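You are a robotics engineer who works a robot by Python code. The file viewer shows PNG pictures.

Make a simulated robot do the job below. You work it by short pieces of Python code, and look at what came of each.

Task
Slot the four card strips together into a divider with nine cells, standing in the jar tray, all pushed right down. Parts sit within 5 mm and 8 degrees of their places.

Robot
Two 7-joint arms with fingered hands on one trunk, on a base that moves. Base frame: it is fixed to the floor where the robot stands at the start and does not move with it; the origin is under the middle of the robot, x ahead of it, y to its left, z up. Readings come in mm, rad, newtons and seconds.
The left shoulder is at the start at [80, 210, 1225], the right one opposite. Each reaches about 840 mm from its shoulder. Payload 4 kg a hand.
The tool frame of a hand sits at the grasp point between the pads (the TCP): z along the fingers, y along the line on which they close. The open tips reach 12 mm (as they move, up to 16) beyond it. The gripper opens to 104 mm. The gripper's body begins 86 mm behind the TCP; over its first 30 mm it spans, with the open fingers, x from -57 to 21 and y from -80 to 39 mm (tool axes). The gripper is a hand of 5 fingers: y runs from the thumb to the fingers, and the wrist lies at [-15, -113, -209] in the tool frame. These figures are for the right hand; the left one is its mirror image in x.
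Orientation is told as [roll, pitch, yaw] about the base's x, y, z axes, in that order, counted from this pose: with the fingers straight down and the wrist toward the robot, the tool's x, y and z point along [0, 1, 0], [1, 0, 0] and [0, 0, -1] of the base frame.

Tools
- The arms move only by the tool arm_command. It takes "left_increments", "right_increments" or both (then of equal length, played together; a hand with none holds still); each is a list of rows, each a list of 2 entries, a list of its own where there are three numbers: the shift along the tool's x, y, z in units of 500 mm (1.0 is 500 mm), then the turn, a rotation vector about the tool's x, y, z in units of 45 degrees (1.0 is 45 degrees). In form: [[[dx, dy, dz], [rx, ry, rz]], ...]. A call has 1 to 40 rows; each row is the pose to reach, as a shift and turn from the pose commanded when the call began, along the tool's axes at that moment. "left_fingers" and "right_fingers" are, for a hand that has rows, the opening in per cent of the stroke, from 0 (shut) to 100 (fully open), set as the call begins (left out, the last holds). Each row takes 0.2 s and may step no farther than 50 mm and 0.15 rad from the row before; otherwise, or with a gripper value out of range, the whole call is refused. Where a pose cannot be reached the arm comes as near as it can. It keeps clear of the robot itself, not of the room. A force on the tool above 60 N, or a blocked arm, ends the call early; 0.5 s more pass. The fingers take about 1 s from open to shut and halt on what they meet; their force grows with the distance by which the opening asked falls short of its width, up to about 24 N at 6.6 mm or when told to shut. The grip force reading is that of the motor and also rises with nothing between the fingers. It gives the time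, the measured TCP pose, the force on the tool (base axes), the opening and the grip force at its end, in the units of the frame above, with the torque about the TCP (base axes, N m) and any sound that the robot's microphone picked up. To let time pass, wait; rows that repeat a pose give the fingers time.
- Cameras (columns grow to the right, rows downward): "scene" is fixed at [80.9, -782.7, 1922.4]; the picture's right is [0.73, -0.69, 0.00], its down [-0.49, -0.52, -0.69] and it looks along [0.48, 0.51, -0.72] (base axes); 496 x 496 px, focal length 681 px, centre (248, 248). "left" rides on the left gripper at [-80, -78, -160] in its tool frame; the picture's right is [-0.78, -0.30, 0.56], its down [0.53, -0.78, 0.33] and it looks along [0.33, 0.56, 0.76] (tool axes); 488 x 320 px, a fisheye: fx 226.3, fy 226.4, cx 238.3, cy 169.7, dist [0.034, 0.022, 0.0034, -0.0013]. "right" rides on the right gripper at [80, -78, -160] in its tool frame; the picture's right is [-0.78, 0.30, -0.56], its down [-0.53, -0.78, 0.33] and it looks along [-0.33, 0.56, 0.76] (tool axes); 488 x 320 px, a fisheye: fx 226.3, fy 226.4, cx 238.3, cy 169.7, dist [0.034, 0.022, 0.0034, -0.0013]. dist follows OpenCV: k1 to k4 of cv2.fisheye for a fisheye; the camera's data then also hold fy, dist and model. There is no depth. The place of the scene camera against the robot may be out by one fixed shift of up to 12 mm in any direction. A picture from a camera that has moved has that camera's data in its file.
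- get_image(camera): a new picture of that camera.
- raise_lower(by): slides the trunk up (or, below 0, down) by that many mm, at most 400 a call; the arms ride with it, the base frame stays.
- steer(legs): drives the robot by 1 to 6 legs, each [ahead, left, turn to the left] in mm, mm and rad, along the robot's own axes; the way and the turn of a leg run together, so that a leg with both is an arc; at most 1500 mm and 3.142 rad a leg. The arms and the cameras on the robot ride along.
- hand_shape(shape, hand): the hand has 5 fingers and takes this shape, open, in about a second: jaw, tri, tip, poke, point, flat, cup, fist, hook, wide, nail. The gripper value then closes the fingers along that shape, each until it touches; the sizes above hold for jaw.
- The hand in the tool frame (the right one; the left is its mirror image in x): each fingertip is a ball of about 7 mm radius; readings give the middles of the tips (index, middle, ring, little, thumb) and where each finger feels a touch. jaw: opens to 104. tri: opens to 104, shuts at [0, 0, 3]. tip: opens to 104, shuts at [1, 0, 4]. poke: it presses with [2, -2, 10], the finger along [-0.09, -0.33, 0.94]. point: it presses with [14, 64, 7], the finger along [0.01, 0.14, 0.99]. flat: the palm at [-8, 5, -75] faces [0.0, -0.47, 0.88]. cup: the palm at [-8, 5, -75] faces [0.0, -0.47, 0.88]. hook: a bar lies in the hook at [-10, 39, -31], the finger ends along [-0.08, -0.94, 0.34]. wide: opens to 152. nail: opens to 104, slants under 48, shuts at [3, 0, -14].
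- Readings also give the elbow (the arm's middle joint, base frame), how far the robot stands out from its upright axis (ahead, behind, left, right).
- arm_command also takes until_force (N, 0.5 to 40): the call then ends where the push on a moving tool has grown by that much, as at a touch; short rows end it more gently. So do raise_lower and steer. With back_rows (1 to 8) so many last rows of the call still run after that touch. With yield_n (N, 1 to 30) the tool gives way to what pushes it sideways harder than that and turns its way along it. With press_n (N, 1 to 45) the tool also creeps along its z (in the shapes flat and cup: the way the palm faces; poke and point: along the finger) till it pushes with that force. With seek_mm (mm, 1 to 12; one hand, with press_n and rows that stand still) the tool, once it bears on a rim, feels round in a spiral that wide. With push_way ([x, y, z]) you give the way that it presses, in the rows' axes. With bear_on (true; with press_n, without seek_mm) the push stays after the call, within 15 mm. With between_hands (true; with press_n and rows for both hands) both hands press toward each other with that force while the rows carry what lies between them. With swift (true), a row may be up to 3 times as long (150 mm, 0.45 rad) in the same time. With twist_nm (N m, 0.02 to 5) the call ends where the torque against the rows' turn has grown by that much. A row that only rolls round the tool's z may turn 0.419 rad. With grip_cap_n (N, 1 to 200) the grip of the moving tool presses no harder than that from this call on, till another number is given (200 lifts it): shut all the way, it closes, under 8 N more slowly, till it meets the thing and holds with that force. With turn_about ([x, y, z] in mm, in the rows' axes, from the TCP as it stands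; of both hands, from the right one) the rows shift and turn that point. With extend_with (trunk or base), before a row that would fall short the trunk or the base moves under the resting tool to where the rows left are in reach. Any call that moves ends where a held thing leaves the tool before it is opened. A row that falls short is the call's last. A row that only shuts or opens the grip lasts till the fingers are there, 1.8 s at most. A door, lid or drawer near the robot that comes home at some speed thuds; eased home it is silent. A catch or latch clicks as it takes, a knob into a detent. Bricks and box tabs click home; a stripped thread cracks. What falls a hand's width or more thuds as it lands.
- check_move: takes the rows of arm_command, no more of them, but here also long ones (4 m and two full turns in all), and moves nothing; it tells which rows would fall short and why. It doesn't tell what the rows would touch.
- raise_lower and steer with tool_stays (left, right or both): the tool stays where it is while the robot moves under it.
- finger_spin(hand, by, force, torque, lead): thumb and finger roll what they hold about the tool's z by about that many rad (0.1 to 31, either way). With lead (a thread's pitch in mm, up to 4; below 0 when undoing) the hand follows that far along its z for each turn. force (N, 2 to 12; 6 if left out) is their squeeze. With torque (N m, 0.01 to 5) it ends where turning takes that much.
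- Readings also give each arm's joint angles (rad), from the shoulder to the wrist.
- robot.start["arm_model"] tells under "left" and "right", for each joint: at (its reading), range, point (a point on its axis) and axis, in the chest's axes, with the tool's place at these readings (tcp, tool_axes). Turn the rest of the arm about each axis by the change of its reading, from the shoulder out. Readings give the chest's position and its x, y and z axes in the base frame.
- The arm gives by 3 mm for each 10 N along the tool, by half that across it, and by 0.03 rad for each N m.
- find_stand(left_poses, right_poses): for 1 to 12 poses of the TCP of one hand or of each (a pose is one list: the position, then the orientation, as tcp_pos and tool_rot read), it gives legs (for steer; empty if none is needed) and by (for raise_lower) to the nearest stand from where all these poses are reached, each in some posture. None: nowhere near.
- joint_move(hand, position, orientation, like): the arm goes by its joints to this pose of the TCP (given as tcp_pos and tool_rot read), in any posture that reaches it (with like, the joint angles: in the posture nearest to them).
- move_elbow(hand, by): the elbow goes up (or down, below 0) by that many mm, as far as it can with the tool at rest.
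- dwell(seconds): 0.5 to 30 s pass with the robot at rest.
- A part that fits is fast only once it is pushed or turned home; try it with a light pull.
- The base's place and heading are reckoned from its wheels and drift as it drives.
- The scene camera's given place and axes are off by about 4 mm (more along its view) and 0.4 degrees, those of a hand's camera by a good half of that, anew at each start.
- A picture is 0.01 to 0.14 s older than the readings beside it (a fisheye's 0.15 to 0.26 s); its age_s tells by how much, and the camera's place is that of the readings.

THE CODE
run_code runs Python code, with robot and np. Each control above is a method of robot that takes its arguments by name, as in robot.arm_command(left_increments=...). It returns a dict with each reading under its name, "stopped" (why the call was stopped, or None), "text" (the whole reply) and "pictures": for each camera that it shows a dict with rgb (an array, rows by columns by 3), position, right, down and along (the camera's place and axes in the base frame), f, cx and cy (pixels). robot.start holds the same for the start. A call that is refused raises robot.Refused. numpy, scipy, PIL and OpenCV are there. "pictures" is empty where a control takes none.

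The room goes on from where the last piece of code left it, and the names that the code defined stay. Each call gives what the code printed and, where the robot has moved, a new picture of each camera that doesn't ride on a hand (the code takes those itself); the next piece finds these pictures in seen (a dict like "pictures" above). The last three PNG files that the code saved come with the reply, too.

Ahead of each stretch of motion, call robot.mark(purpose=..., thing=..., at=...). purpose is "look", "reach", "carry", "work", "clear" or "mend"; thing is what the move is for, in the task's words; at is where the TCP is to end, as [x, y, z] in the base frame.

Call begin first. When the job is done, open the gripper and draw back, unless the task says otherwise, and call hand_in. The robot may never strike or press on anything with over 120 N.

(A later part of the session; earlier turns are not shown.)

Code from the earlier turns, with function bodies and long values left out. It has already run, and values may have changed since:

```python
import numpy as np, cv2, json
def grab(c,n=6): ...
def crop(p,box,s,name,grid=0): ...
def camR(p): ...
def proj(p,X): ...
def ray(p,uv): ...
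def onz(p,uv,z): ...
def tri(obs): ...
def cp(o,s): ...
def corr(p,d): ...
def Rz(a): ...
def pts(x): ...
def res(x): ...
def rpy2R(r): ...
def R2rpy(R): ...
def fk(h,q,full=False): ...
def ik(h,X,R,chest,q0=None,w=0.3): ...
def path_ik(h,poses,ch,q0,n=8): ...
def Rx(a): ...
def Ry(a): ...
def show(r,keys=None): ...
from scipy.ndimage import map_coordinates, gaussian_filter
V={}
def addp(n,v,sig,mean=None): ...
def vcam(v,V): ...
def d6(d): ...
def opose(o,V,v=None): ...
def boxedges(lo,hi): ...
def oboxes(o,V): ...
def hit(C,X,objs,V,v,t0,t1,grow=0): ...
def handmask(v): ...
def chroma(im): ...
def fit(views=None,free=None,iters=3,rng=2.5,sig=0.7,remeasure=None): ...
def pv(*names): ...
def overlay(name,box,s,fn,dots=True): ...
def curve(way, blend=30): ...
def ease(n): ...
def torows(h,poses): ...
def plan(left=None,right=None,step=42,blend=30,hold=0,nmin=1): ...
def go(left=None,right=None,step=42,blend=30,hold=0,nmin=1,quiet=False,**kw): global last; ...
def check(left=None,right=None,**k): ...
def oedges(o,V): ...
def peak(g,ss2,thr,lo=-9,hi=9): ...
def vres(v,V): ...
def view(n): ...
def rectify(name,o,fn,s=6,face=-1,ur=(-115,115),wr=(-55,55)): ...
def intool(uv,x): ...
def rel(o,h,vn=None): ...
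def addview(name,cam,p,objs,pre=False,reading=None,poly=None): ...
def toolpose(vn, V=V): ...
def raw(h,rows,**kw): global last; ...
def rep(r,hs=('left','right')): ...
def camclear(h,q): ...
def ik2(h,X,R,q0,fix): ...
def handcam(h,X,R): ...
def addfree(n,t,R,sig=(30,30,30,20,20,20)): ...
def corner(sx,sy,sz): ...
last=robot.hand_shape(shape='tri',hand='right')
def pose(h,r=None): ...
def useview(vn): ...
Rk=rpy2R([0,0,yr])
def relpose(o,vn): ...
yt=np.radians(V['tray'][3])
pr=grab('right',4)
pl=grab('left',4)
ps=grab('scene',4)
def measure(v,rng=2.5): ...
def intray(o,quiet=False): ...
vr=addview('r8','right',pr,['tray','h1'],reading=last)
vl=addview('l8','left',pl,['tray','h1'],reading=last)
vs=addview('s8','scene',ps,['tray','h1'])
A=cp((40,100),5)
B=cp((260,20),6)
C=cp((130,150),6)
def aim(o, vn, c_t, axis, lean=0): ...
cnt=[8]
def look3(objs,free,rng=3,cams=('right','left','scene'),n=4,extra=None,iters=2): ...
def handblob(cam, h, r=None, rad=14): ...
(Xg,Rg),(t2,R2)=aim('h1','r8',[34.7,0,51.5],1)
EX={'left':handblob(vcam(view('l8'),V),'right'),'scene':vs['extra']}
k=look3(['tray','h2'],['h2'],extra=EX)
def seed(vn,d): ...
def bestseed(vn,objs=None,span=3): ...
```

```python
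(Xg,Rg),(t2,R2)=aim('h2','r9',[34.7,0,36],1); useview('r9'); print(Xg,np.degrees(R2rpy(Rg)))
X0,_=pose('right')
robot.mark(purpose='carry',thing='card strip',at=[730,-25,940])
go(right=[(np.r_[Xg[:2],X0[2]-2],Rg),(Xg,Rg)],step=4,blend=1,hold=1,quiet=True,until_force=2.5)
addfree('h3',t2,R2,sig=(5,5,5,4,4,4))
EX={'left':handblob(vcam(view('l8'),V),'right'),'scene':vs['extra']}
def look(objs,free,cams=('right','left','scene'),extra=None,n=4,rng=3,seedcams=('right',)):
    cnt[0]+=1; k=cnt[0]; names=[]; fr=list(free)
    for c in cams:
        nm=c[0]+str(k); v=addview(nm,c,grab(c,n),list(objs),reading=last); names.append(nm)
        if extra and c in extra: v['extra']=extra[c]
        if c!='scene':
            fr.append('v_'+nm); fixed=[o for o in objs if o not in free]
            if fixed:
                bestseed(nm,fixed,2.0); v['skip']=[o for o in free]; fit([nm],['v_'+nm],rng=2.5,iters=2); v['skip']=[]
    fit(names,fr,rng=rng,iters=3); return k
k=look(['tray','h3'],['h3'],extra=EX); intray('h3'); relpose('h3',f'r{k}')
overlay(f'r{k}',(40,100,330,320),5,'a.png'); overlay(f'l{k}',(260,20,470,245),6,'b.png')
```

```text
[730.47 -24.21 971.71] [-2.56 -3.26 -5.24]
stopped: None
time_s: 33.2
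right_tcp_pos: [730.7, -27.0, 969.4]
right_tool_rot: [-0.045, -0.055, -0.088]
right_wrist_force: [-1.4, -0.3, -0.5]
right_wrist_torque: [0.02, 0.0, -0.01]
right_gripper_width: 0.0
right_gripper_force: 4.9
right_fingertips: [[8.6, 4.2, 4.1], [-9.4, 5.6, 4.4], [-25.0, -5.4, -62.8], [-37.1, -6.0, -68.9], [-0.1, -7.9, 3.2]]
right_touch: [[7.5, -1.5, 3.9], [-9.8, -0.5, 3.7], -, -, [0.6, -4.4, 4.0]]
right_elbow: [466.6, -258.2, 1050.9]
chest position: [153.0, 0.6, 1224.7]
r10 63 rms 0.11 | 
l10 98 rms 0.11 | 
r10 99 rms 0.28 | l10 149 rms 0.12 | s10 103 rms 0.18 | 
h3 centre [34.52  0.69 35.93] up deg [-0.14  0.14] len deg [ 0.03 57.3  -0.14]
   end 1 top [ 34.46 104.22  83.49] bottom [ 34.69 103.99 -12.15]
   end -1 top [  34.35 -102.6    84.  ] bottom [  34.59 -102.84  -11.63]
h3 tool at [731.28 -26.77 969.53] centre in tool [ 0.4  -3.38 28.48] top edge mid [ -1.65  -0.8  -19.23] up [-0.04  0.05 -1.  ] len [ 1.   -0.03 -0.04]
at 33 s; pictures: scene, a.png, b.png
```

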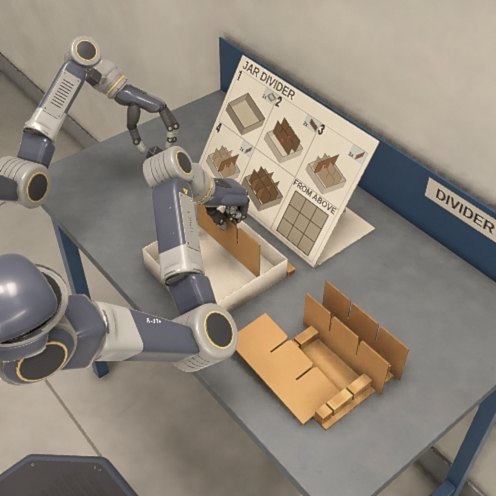

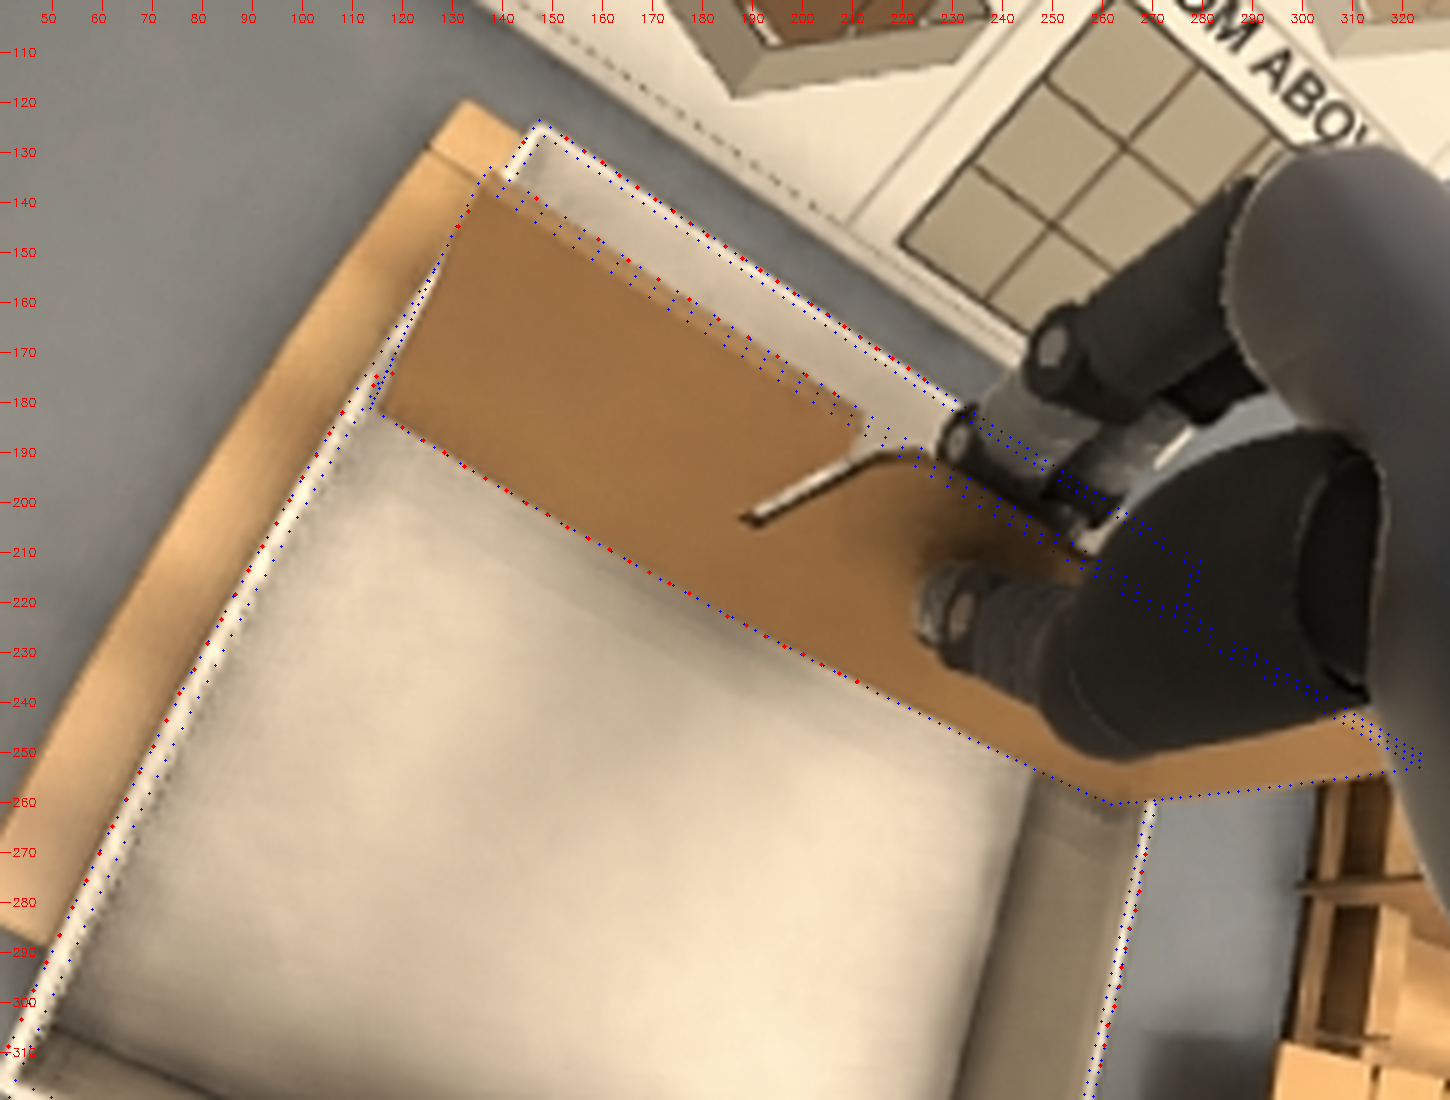

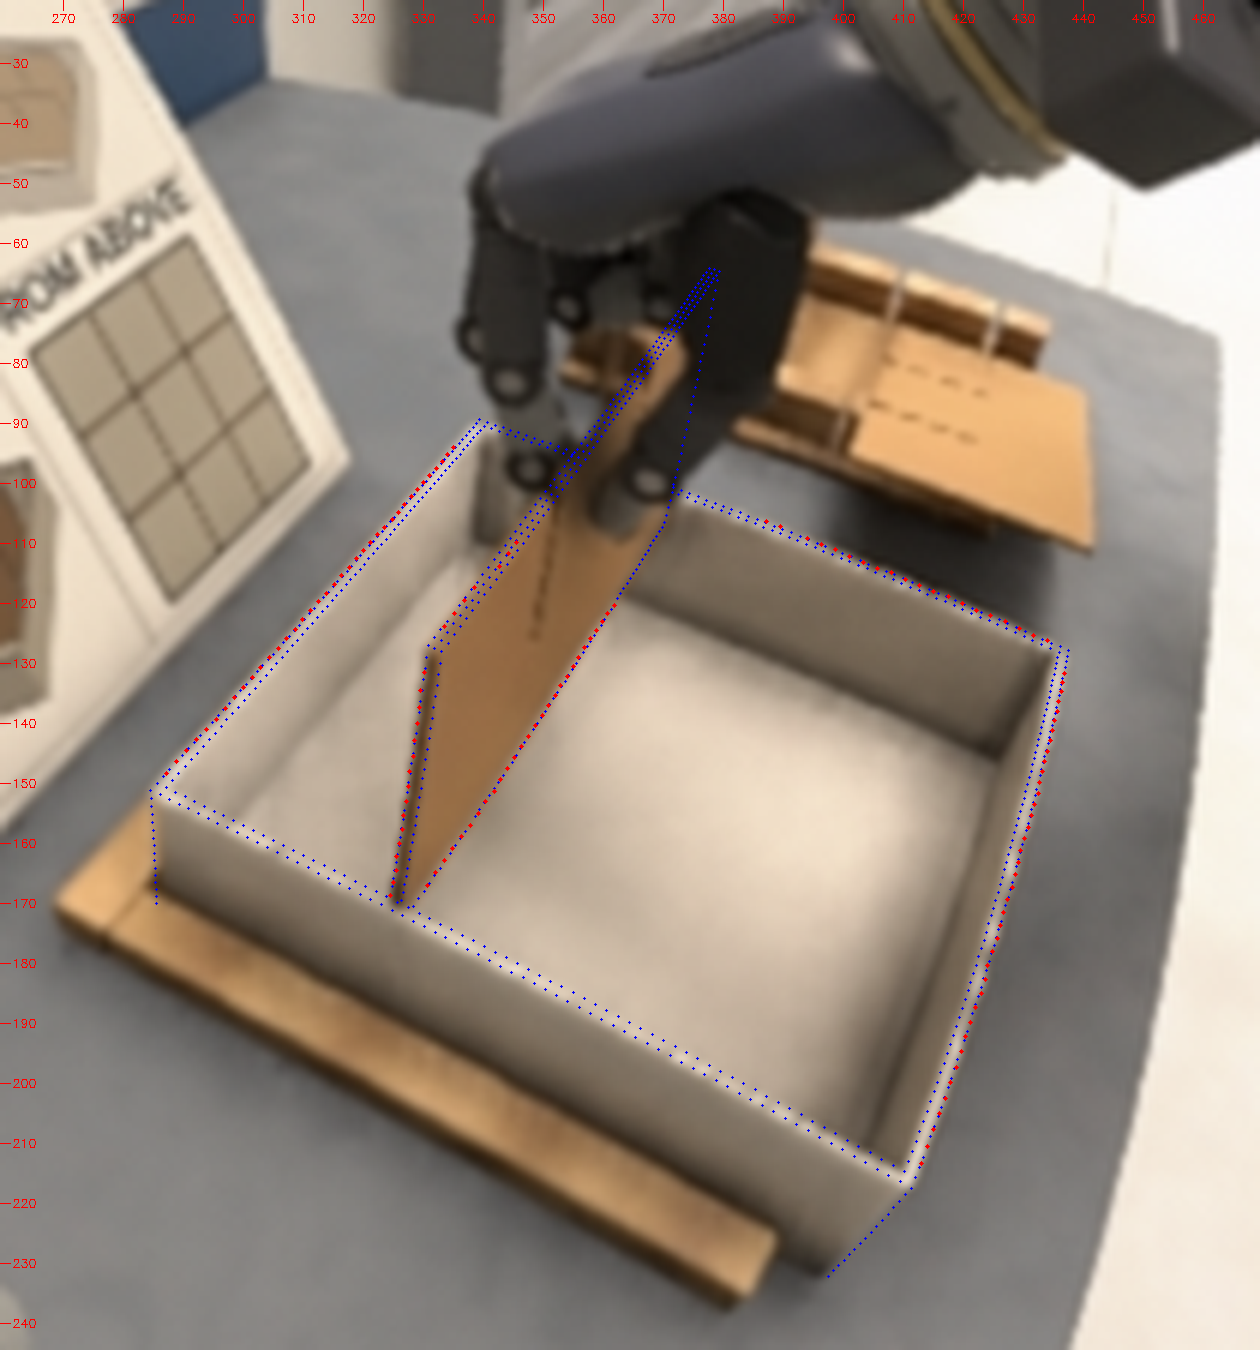

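```python
T,RT=opose('tray',V); s_in=V['traydim'][0]/2-2.7
def depth(vn,uv,xy):
    c=vcam(view(vn),V); zs=np.arange(-70,-30,.1); X=T+np.array([[xy[0],xy[1],z] for z in zs])@RT.T; d=np.linalg.norm(proj(c,X)-uv,axis=1); return zs[d.argmin()].round(1),d.min().round(1)
print(depth('l10',B(997,763),(-s_in,-s_in)),depth('l10',B(476,540),(s_in,-s_in)),depth('r5',cp((40,120),5)(521,190),(s_in,s_in)),depth('r5',cp((40,120),5)(125,877),(-s_in,s_in)),depth('r1',cp((0,0),5)(335,74),(s_in,s_in)))
(Xg,Rg),(t2,R2)=aim('h3','r10',[34.7,0,0],1); X0,Rr=useview('r10'); print(Xg,X0)
```

```text
(np.float64(-51.5), np.float64(0.4)) (np.float64(-51.6), np.float64(1.1)) (np.float64(-53.9), np.float64(0.9)) (np.float64(-48.6), np.float64(0.2)) (np.float64(-53.7), np.float64(1.3))
[731.48 -27.54 933.6 ] [731.28 -26.77 969.53]
at 33 s; pictures: none, as the robot has not moved
```

```python
def rowsb(h,ds,**kw):
    # rows given as base-frame shifts, orientation kept
    X0,Rr=pose(h); return raw(h,[list(np.array(d,float)@Rr) for d in ds],**kw)
robot.mark(purpose='carry',thing='card strip',at=[731,-27,931])
rowsb('right',[[.1,-.5,-z] for z in (4,9,14,19,24,29,33,35,36.5,38,39.5,41,42.5,44)],until_force=2)
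addfree('h4',T+RT@[34.7,0,-3],RT,sig=(5,5,5,4,4,4))
EX={'left':handblob(vcam(view('l8'),V),'right'),'scene':vs['extra']+handblob(vcam(view('s8'),V),'right')}
k=look(['tray','h4'],['h4'],extra=EX); intray('h4'); relpose('h4',f'r{k}')
overlay(f'r{k}',(40,80,330,320),5,'a.png'); overlay(f'l{k}',(260,20,470,245),6,'b.png')
```

```text
stopped: stopped in row 13 (right hand): the force on the tool changed by as much as was asked; the commanded pose now lies on the row's line, as far along as the tool got
time_s: 36.4
right_tcp_pos: [730.6, -27.5, 930.9]
right_tool_rot: [-0.044, -0.055, -0.085]
right_wrist_force: [0.5, -0.7, -0.7]
right_wrist_torque: [0.03, -0.01, 0.01]
right_gripper_width: 0.0
right_gripper_force: 5.0
right_fingertips: [[8.6, 4.2, 4.1], [-9.4, 5.6, 4.4], [-25.0, -5.4, -62.8], [-37.1, -6.0, -68.9], [-0.1, -7.9, 3.2]]
right_touch: [[9.0, -1.5, 4.6], [-9.0, 0.2, 3.5], -, -, [-0.2, -3.8, 2.5]]
right_joint angles: [0.145, 0.904, -1.042, 1.421, 0.175, -1.52, 0.949]
right_elbow: [451.9, -260.7, 1031.8]
chest position: [152.9, 0.6, 1224.7]
stopped in row 13 (right hand): the force on the tool changed by as much as was asked; the commanded pose now lies on the row's line, as far along as the tool got
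r11 64 rms 0.13 | 
l11 85 rms 0.12 | 
r11 70 rms 0.22 | l11 103 rms 0.12 | s11 47 rms 0.24 | 
h4 centre [35.61  1.63 -2.86] up deg [-0.14 -0.83] len deg [ 0.35 57.29  0.83]
   end 1 top [ 36.11 104.34  46.45] bottom [ 36.36 105.72 -49.18]
   end -1 top [  34.86 -102.46   43.46] bottom [  35.1  -101.08  -52.17]
h4 tool at [731.   -27.37 930.61] centre in tool [ 1.94 -2.06 28.34] top edge mid [ -0.83   0.49 -19.33] up [-0.06  0.05 -1.  ] len [ 1.   -0.02 -0.06]
at 36 s; pictures: scene, a.png, b.png
```

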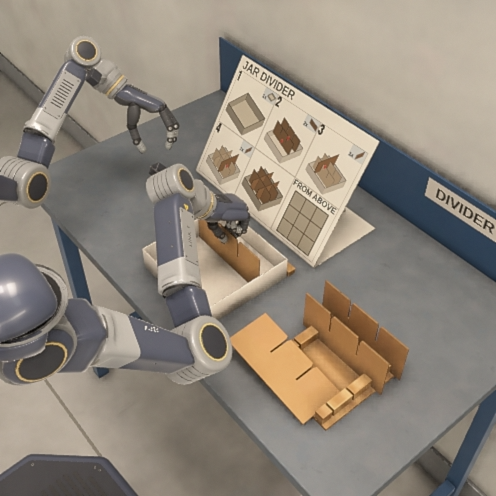

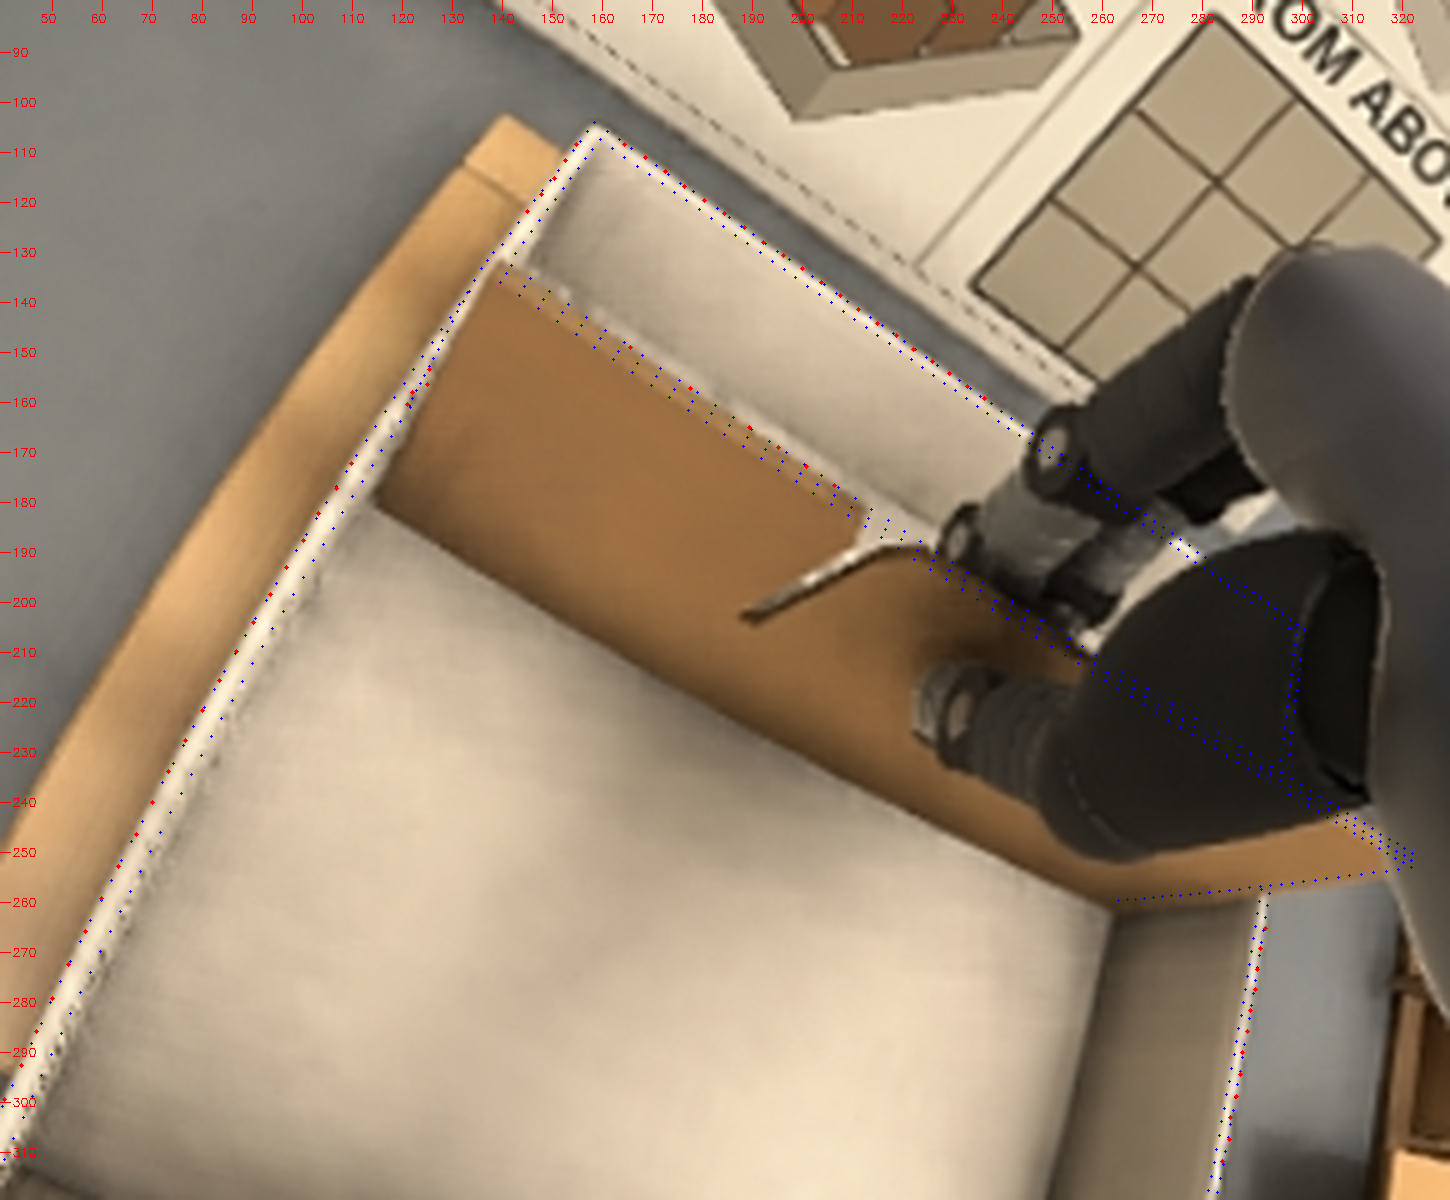

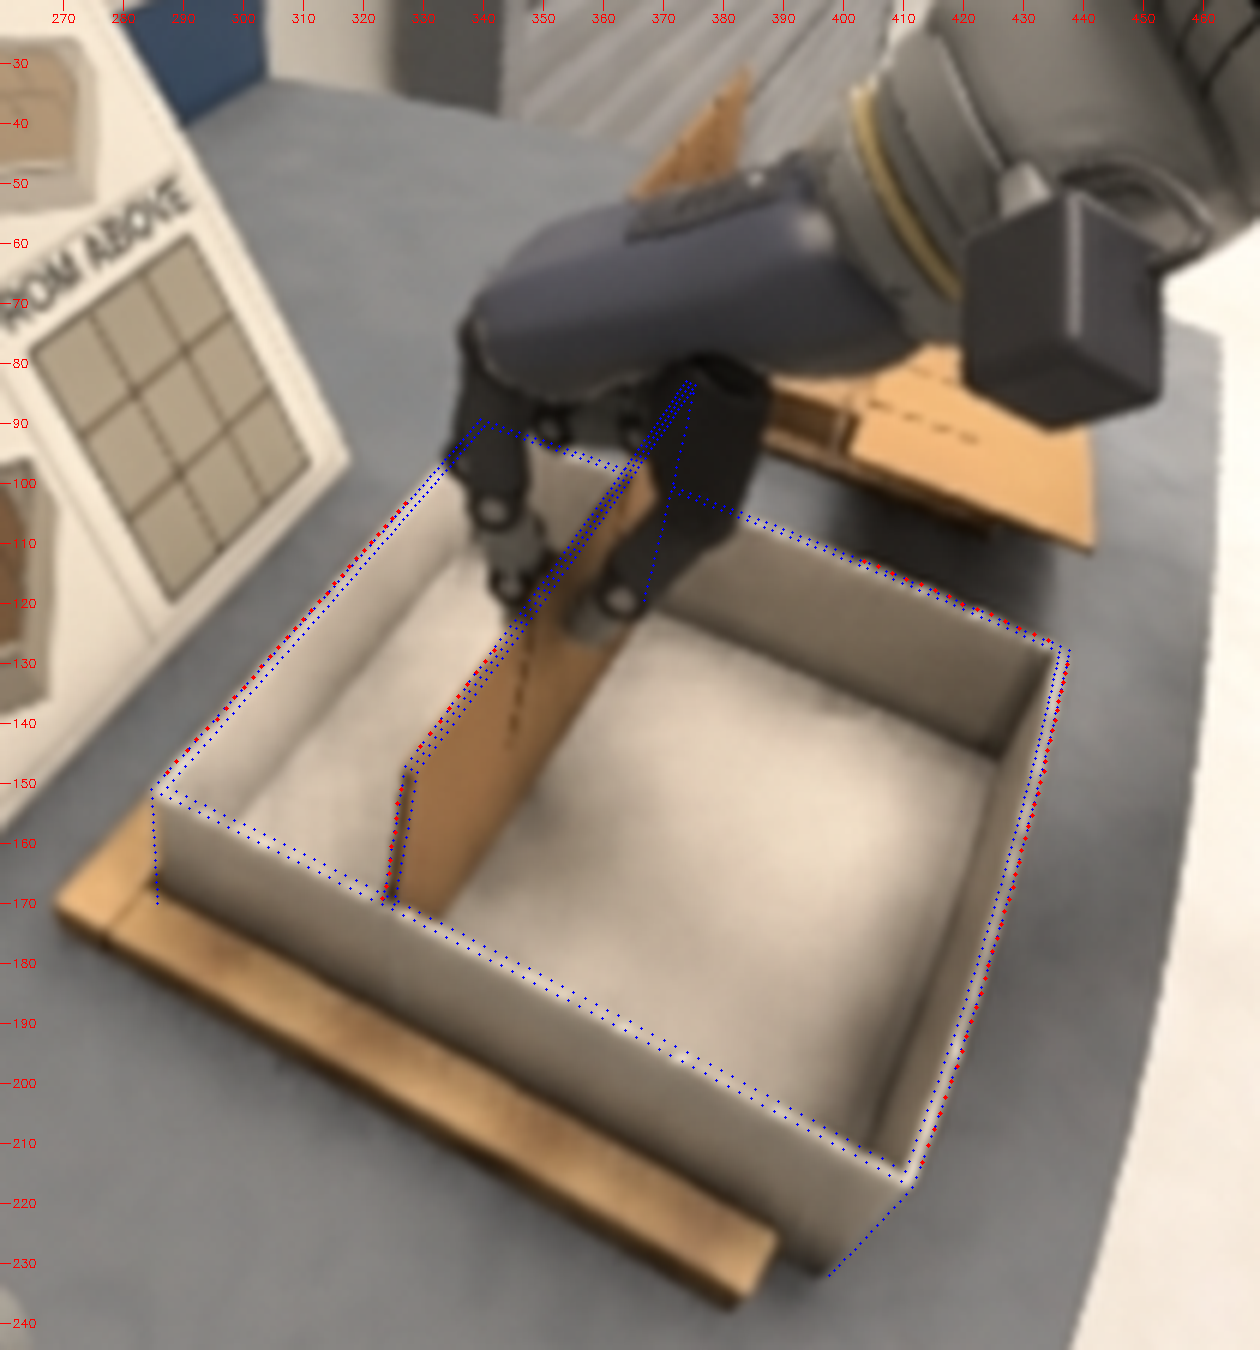

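```python
_oboxes=oboxes
def oboxes(o,V):
    if o=='tray':
        S,w,h=V['traydim']; s=S/2
        return [([-s,-s,-h],[-s+w,s,0]),([s-w,-s,-h],[s,s,0]),([-s,-s,-h],[s,-s+w,0]),([-s,s-w,-h],[s,s,0])]
    return _oboxes(o,V)
addp('traydim',[V['traydim'][0],2.6,54],np.array([4,.3,2]))
import types
_m=measure
code=measure.__code__; measure=types.FunctionType(code.replace(co_consts=tuple(70 if (type(c) is int and c==40) else c for c in code.co_consts)),globals(),'measure',(2.5,))
addfree('h4',T+RT@[35.3,.5,-3.2],RT,sig=(5,1,1.5,.15,4,4))
fit(['r11','l11','s11'],['h4','v_r11','v_l11'],rng=2.5,iters=3); intray('h4'); pv('h4')
overlay('r11',(90,100,330,280),6,'a.png'); overlay('l11',(300,80,400,190),10,'b.png'); overlay('s11',(190,200,300,300),10,'c.png')
```

```text
r11 98 rms 0.25 | l11 124 rms 0.15 | s11 72 rms 0.21 | 
h4 centre [34.99  0.72 -3.15] up deg [ 0.86 -0.03] len deg [ 0.68 57.29  0.02]
   end 1 top [ 36.92 104.1   44.7 ] bottom [ 35.49 104.14 -50.93]
   end -1 top [  34.48 -102.71   44.63] bottom [  33.05 -102.67  -51.  ]
h4 [-0.31  0.22  0.05  0.02  0.86 -0.68] +- [0.34 0.39 0.69 0.14 0.19 0.16]
at 36 s; pictures: a.png, b.png, c.png
```

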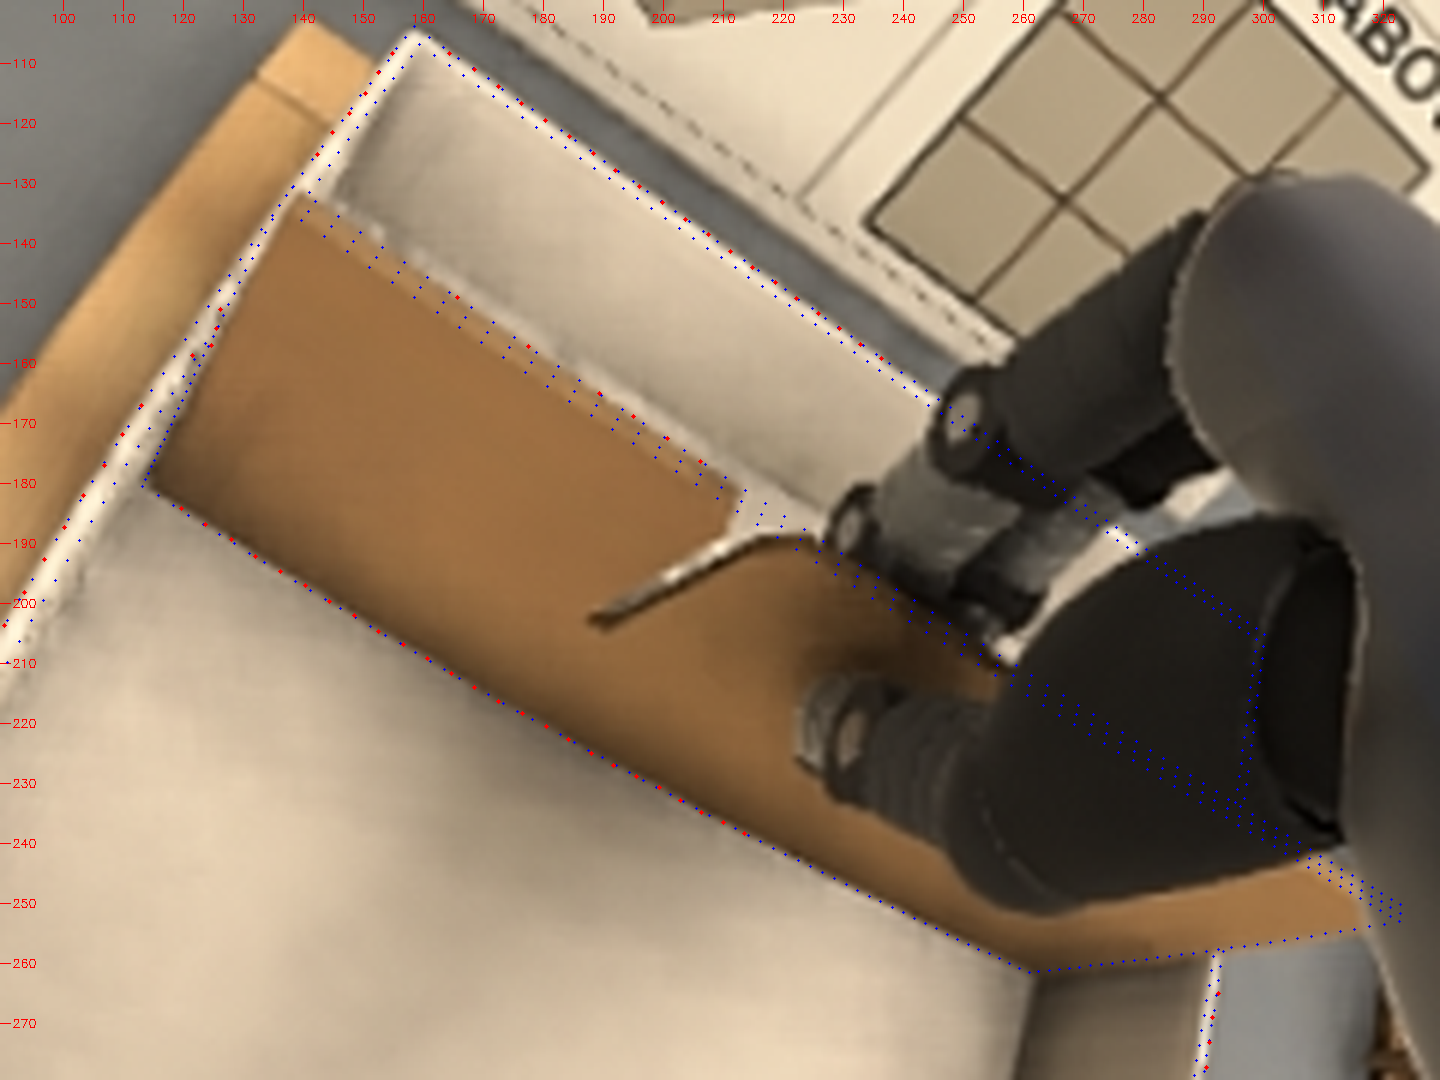

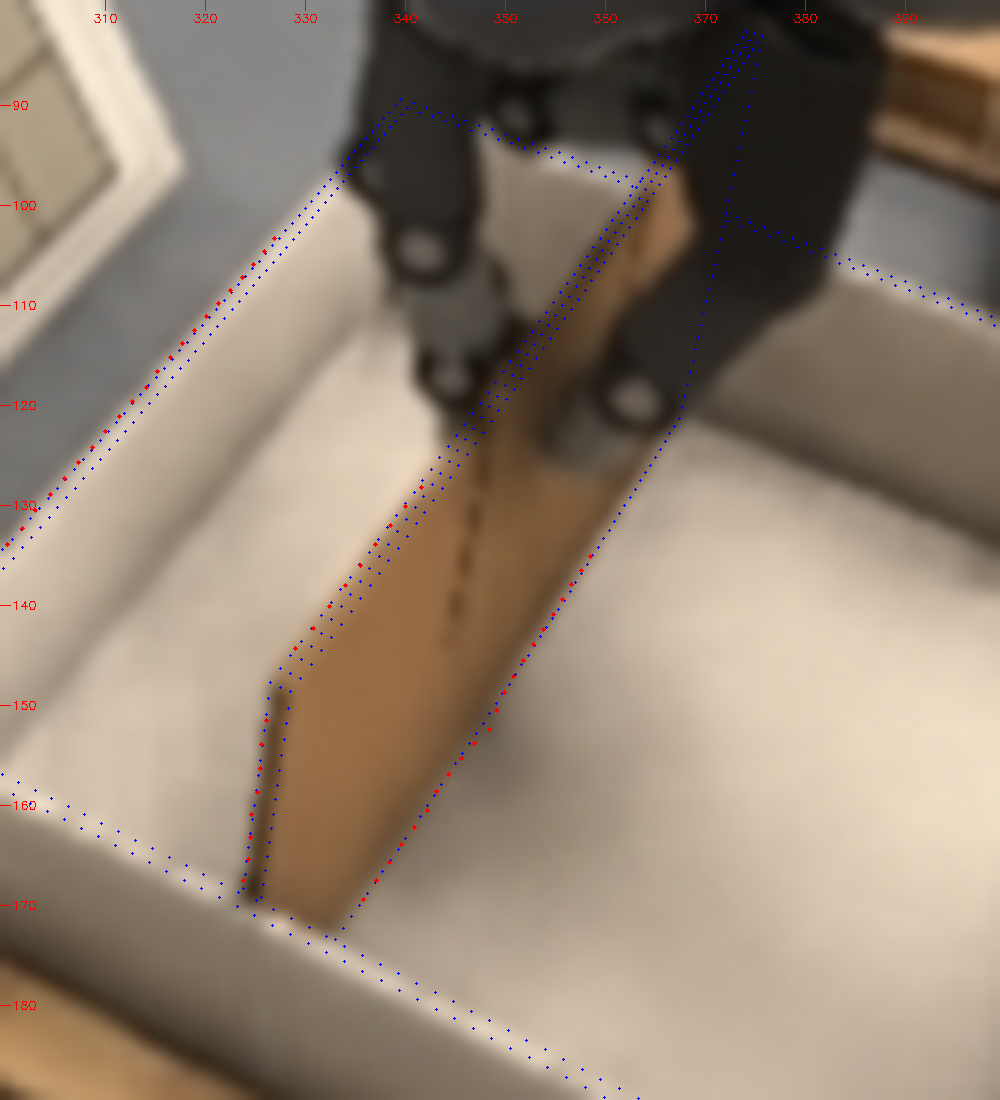

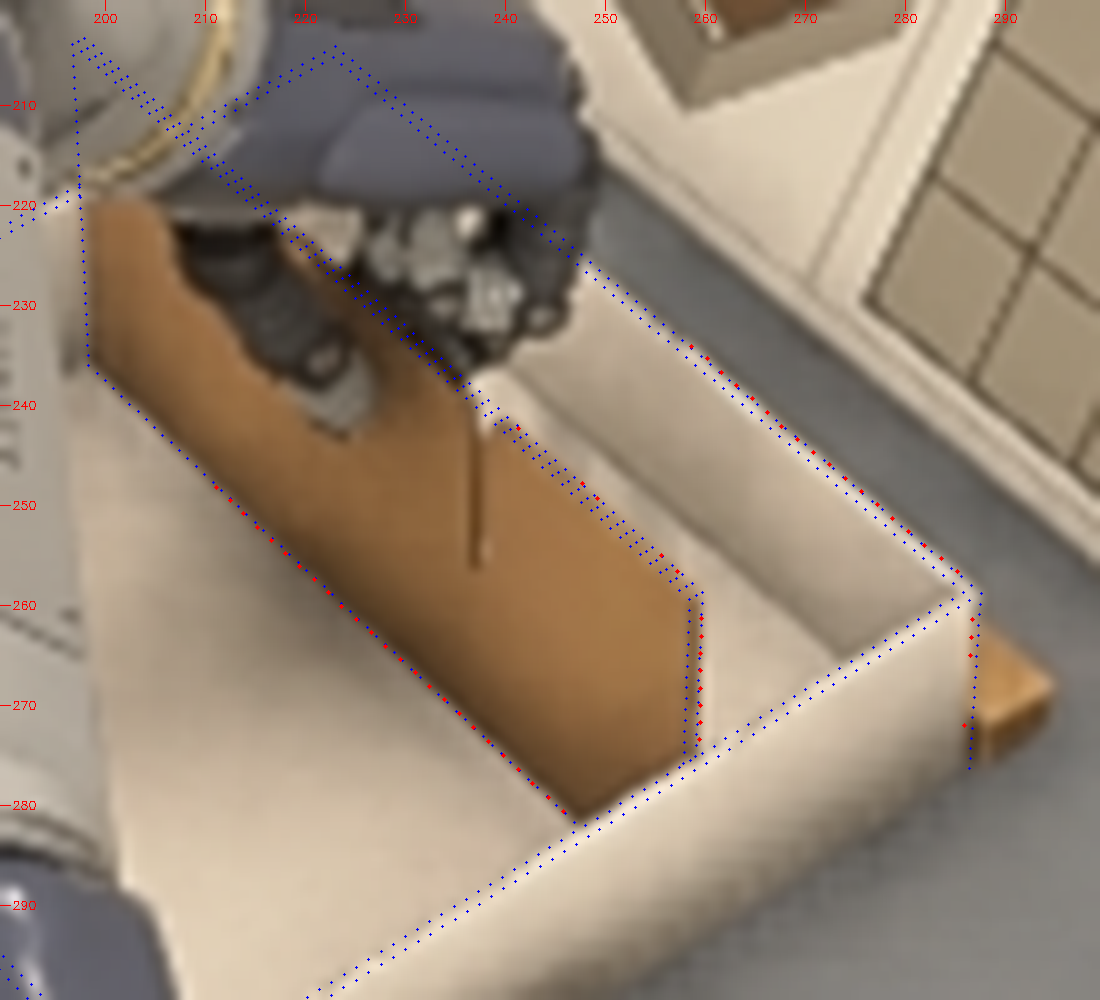

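```python
robot.mark(purpose='clear',thing='card strip',at=[727.5,-27,931])
ex=RT[:,0]
rowsb('right',[-1.5*ex,-3*ex,-3*ex,-3*ex,-3*ex],right_fingers=8)
addfree('h5',T+RT@[34.3,.7,-3.2],RT@Rz(np.radians(-.6)),sig=(5,1,1.5,.15,4,4))
k=look(['tray','h5'],['h5'],extra=EX); intray('h5'); relpose('h5',f'r{k}')
overlay(f'r{k}',(90,100,330,280),6,'a.png'); overlay(f'l{k}',(300,80,400,190),10,'b.png')
```

```text
stopped: None
time_s: 37.8
right_tcp_pos: [728.2, -27.3, 929.7]
right_tool_rot: [-0.044, -0.057, -0.086]
right_wrist_force: [-1.0, 0.5, 0.2]
right_mean force: [0.26, -0.1, 0.02]
right_wrist_torque: [-0.01, -0.01, 0.02]
right_gripper_width: 6.8
right_gripper_force: 0.0
right_fingertips: [[9.1, 11.0, 4.5], [-8.6, 10.5, 3.7], [-24.9, -5.6, -59.4], [-36.1, -7.8, -63.9], [-0.5, -11.6, 3.7]]
right_joint angles: [0.148, 0.897, -1.044, 1.433, 0.169, -1.525, 0.953]
right_elbow: [452.1, -262.4, 1031.5]
chest position: [152.9, 0.6, 1224.7]
r12 62 rms 0.13 | 
l12 84 rms 0.13 | 
r12 89 rms 0.21 | l12 123 rms 0.21 | s12 77 rms 0.39 | 
h5 centre [34.22  1.41 -2.83] up deg [ 0.21 -0.03] len deg [ 1.03 57.29  0.03]
   end 1 top [ 36.26 104.78  45.04] bottom [ 35.91 104.83 -50.6 ]
   end -1 top [  32.54 -102.01   44.94] bottom [  32.19 -101.96  -50.7 ]
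h5 tool at [728.3  -27.36 929.43] centre in tool [ 1.83 -0.74 27.22] top edge mid [ -0.24   2.2  -20.47] up [-0.04  0.06 -1.  ] len [ 1.   -0.01 -0.04]
at 38 s; pictures: scene, a.png, b.png
```

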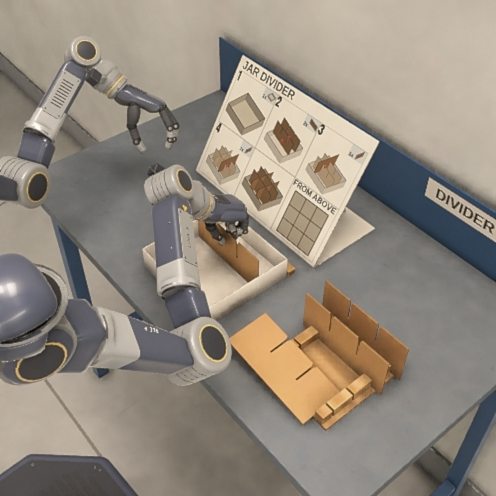

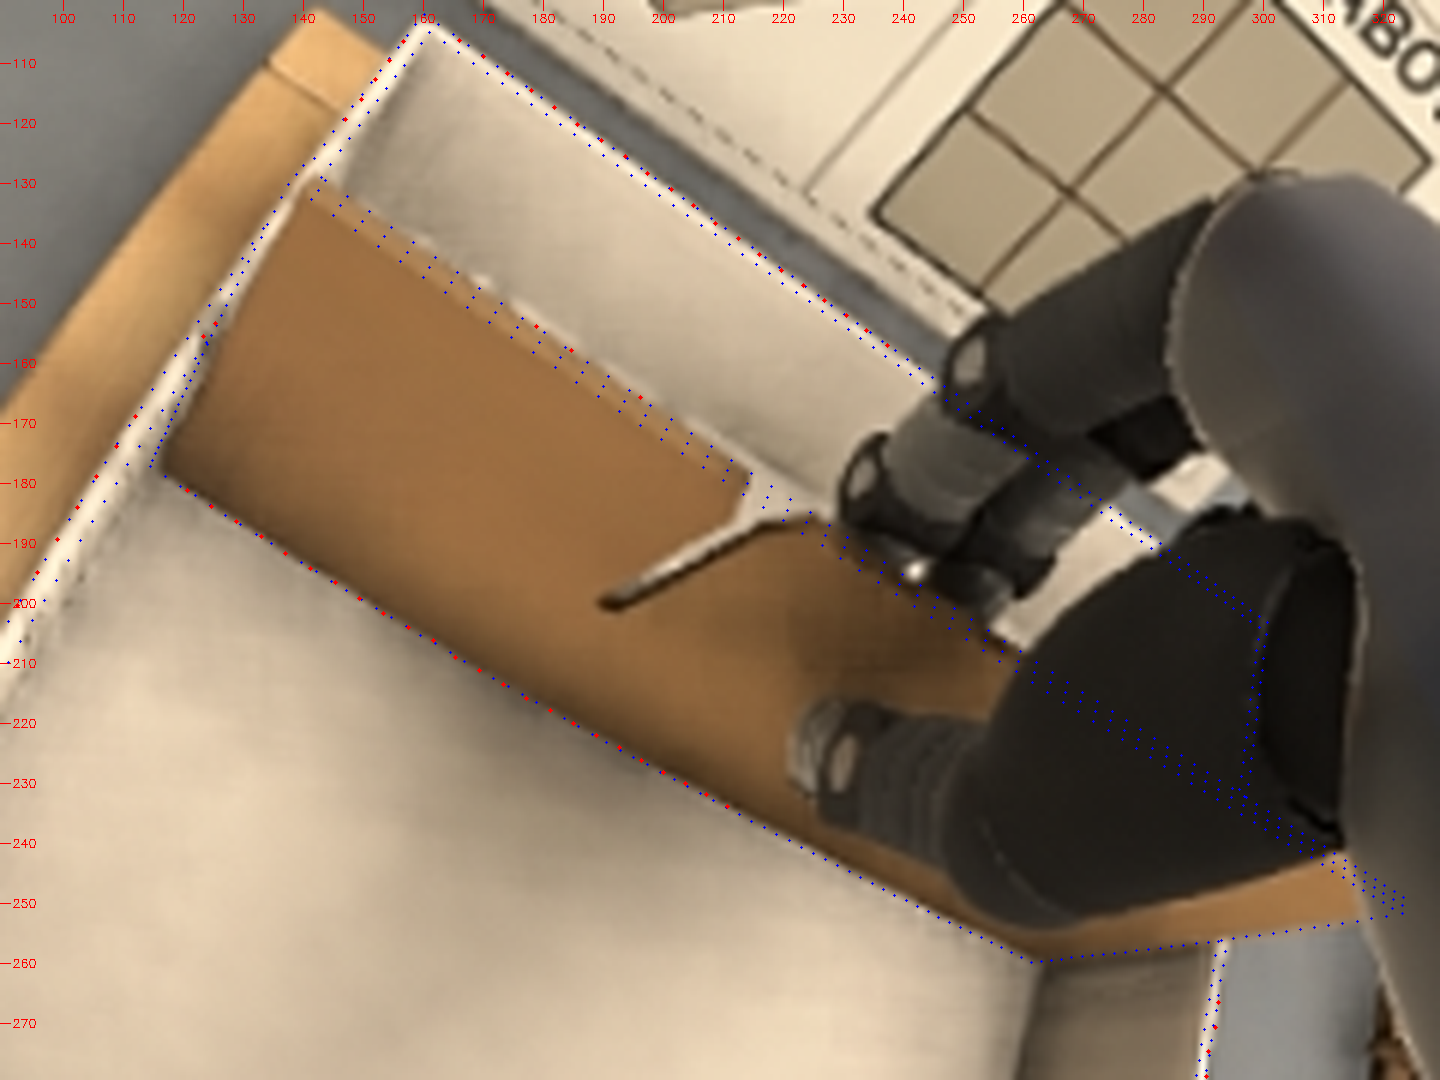

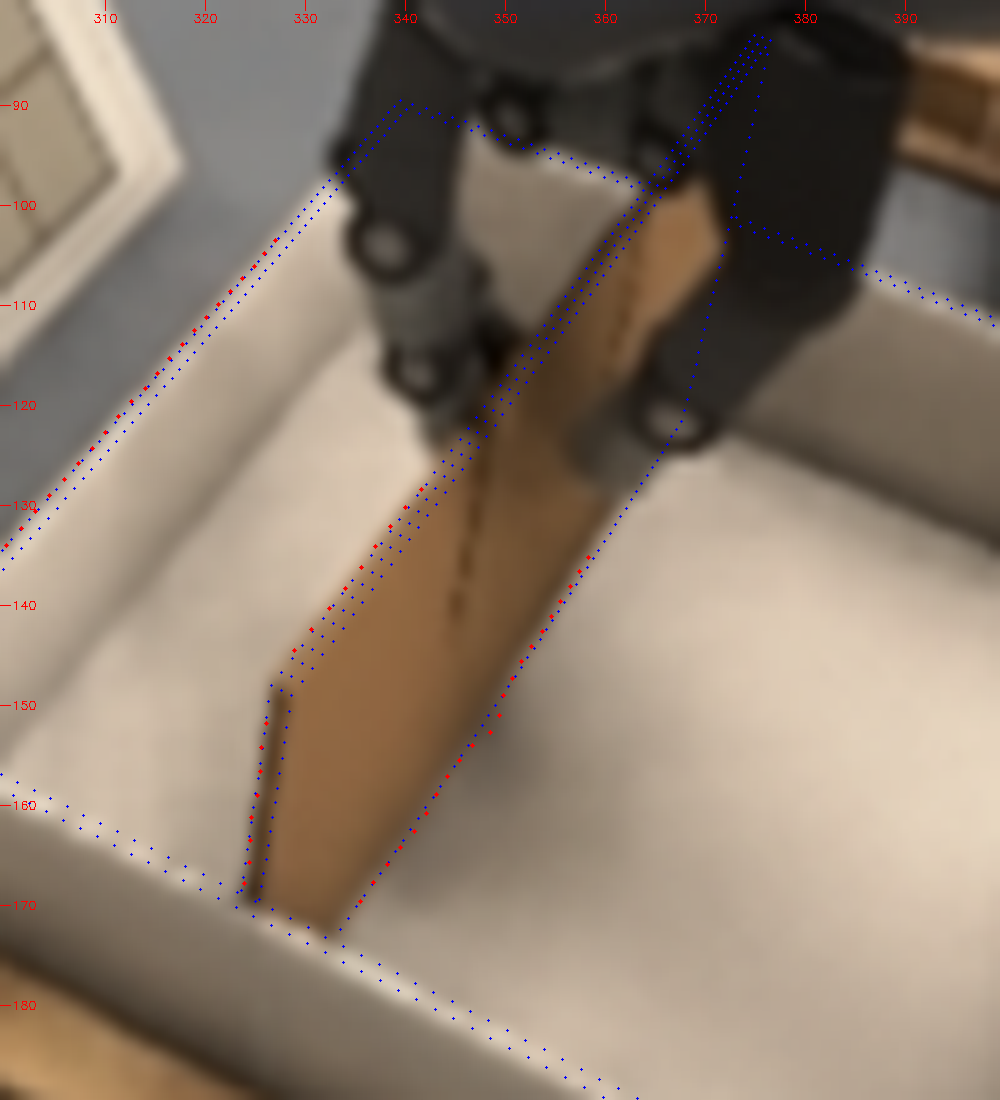

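```python
X0,Rr=useview('r12'); t,R=opose('r2',V); print(t)
robot.mark(purpose='reach',thing='second card strip',at=[t[0]+1,t[1],972])
go(right=[(X0+[0,0,60],Rr),(np.r_[t[0]+1,t[1]+15,992],Rk),(np.r_[t[0]+1,t[1],972],Rk)],right_fingers=17,step=40,blend=18,hold=1)
addfree('g2',t,R,sig=(3,3,.5,.3,4,1.5))
v=addview('r13','right',grab('right',4),['tray','g2','r3'],reading=last); print(bestseed('r13'))
fit(['r13'],['v_r13'],rng=3,iters=3); pv('v_r13'); relpose('g2','r13')
overlay('r13',(0,0,330,320),4,'a.png')
addfree('A',T+RT@[34.3,.7,-3.2],RT@Rz(np.radians(-.6)),sig=(5,1.5,1,.05,.05,4))
k=look(['tray','A'],['A'],cams=('left','scene')); intray('A')
overlay(f'l{k}',(260,20,470,245),6,'b.png'); overlay(f's{k}',(130,170,330,340),6,'c.png')
```

```text
[ 720.97 -357.83  904.91]
stopped: None
time_s: 41.6
right_tcp_pos: [719.3, -357.2, 974.6]
right_tool_rot: [-0.005, -0.001, -0.065]
right_wrist_force: [-0.6, 0.0, 0.4]
right_wrist_torque: [0.03, -0.02, -0.03]
right_gripper_width: 16.4
right_gripper_force: 0.0
right_fingertips: [[8.8, 16.4, 4.1], [-8.9, 15.7, 3.2], [-24.1, -6.7, -55.4], [-35.1, -8.1, -62.2], [0.1, -16.9, 3.3]]
right_joint angles: [0.92, 0.874, -0.819, 1.527, 0.614, -1.445, 0.119]
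right_elbow: [350.0, -398.2, 1020.6]
right joints allow a turn about the tool's z of: [1.396, -1.92]
chest position: [152.0, -0.8, 1225.2]
(85, (0, 0, 0))
r13 74 rms 0.2 | 
v_r13 [-0.24  0.33  0.22 -0.03  0.06  0.12] +- [0.62 0.52 0.82 0.13 0.12 0.06]
g2 tool at [ 719.04 -357.4   974.25] centre in tool [ 0.04  1.82 69.34] top edge mid [-0.19  1.84 21.52] up [-0.01  0.   -1.  ] len [ 1.   -0.01 -0.01]
l13 109 rms 0.1 | 
l13 178 rms 0.3 | s13 152 rms 0.14 | 
A centre [34.2   0.08 -3.3 ] up deg [-0.02  0.  ] len deg [ 0.85 57.29 -0.  ]
   end 1 top [ 35.72 103.48  44.52] bottom [ 35.76 103.48 -51.12]
   end -1 top [  32.64 -103.32   44.52] bottom [  32.68 -103.32  -51.12]
at 42 s; pictures: scene, a.png, b.png, c.png
```

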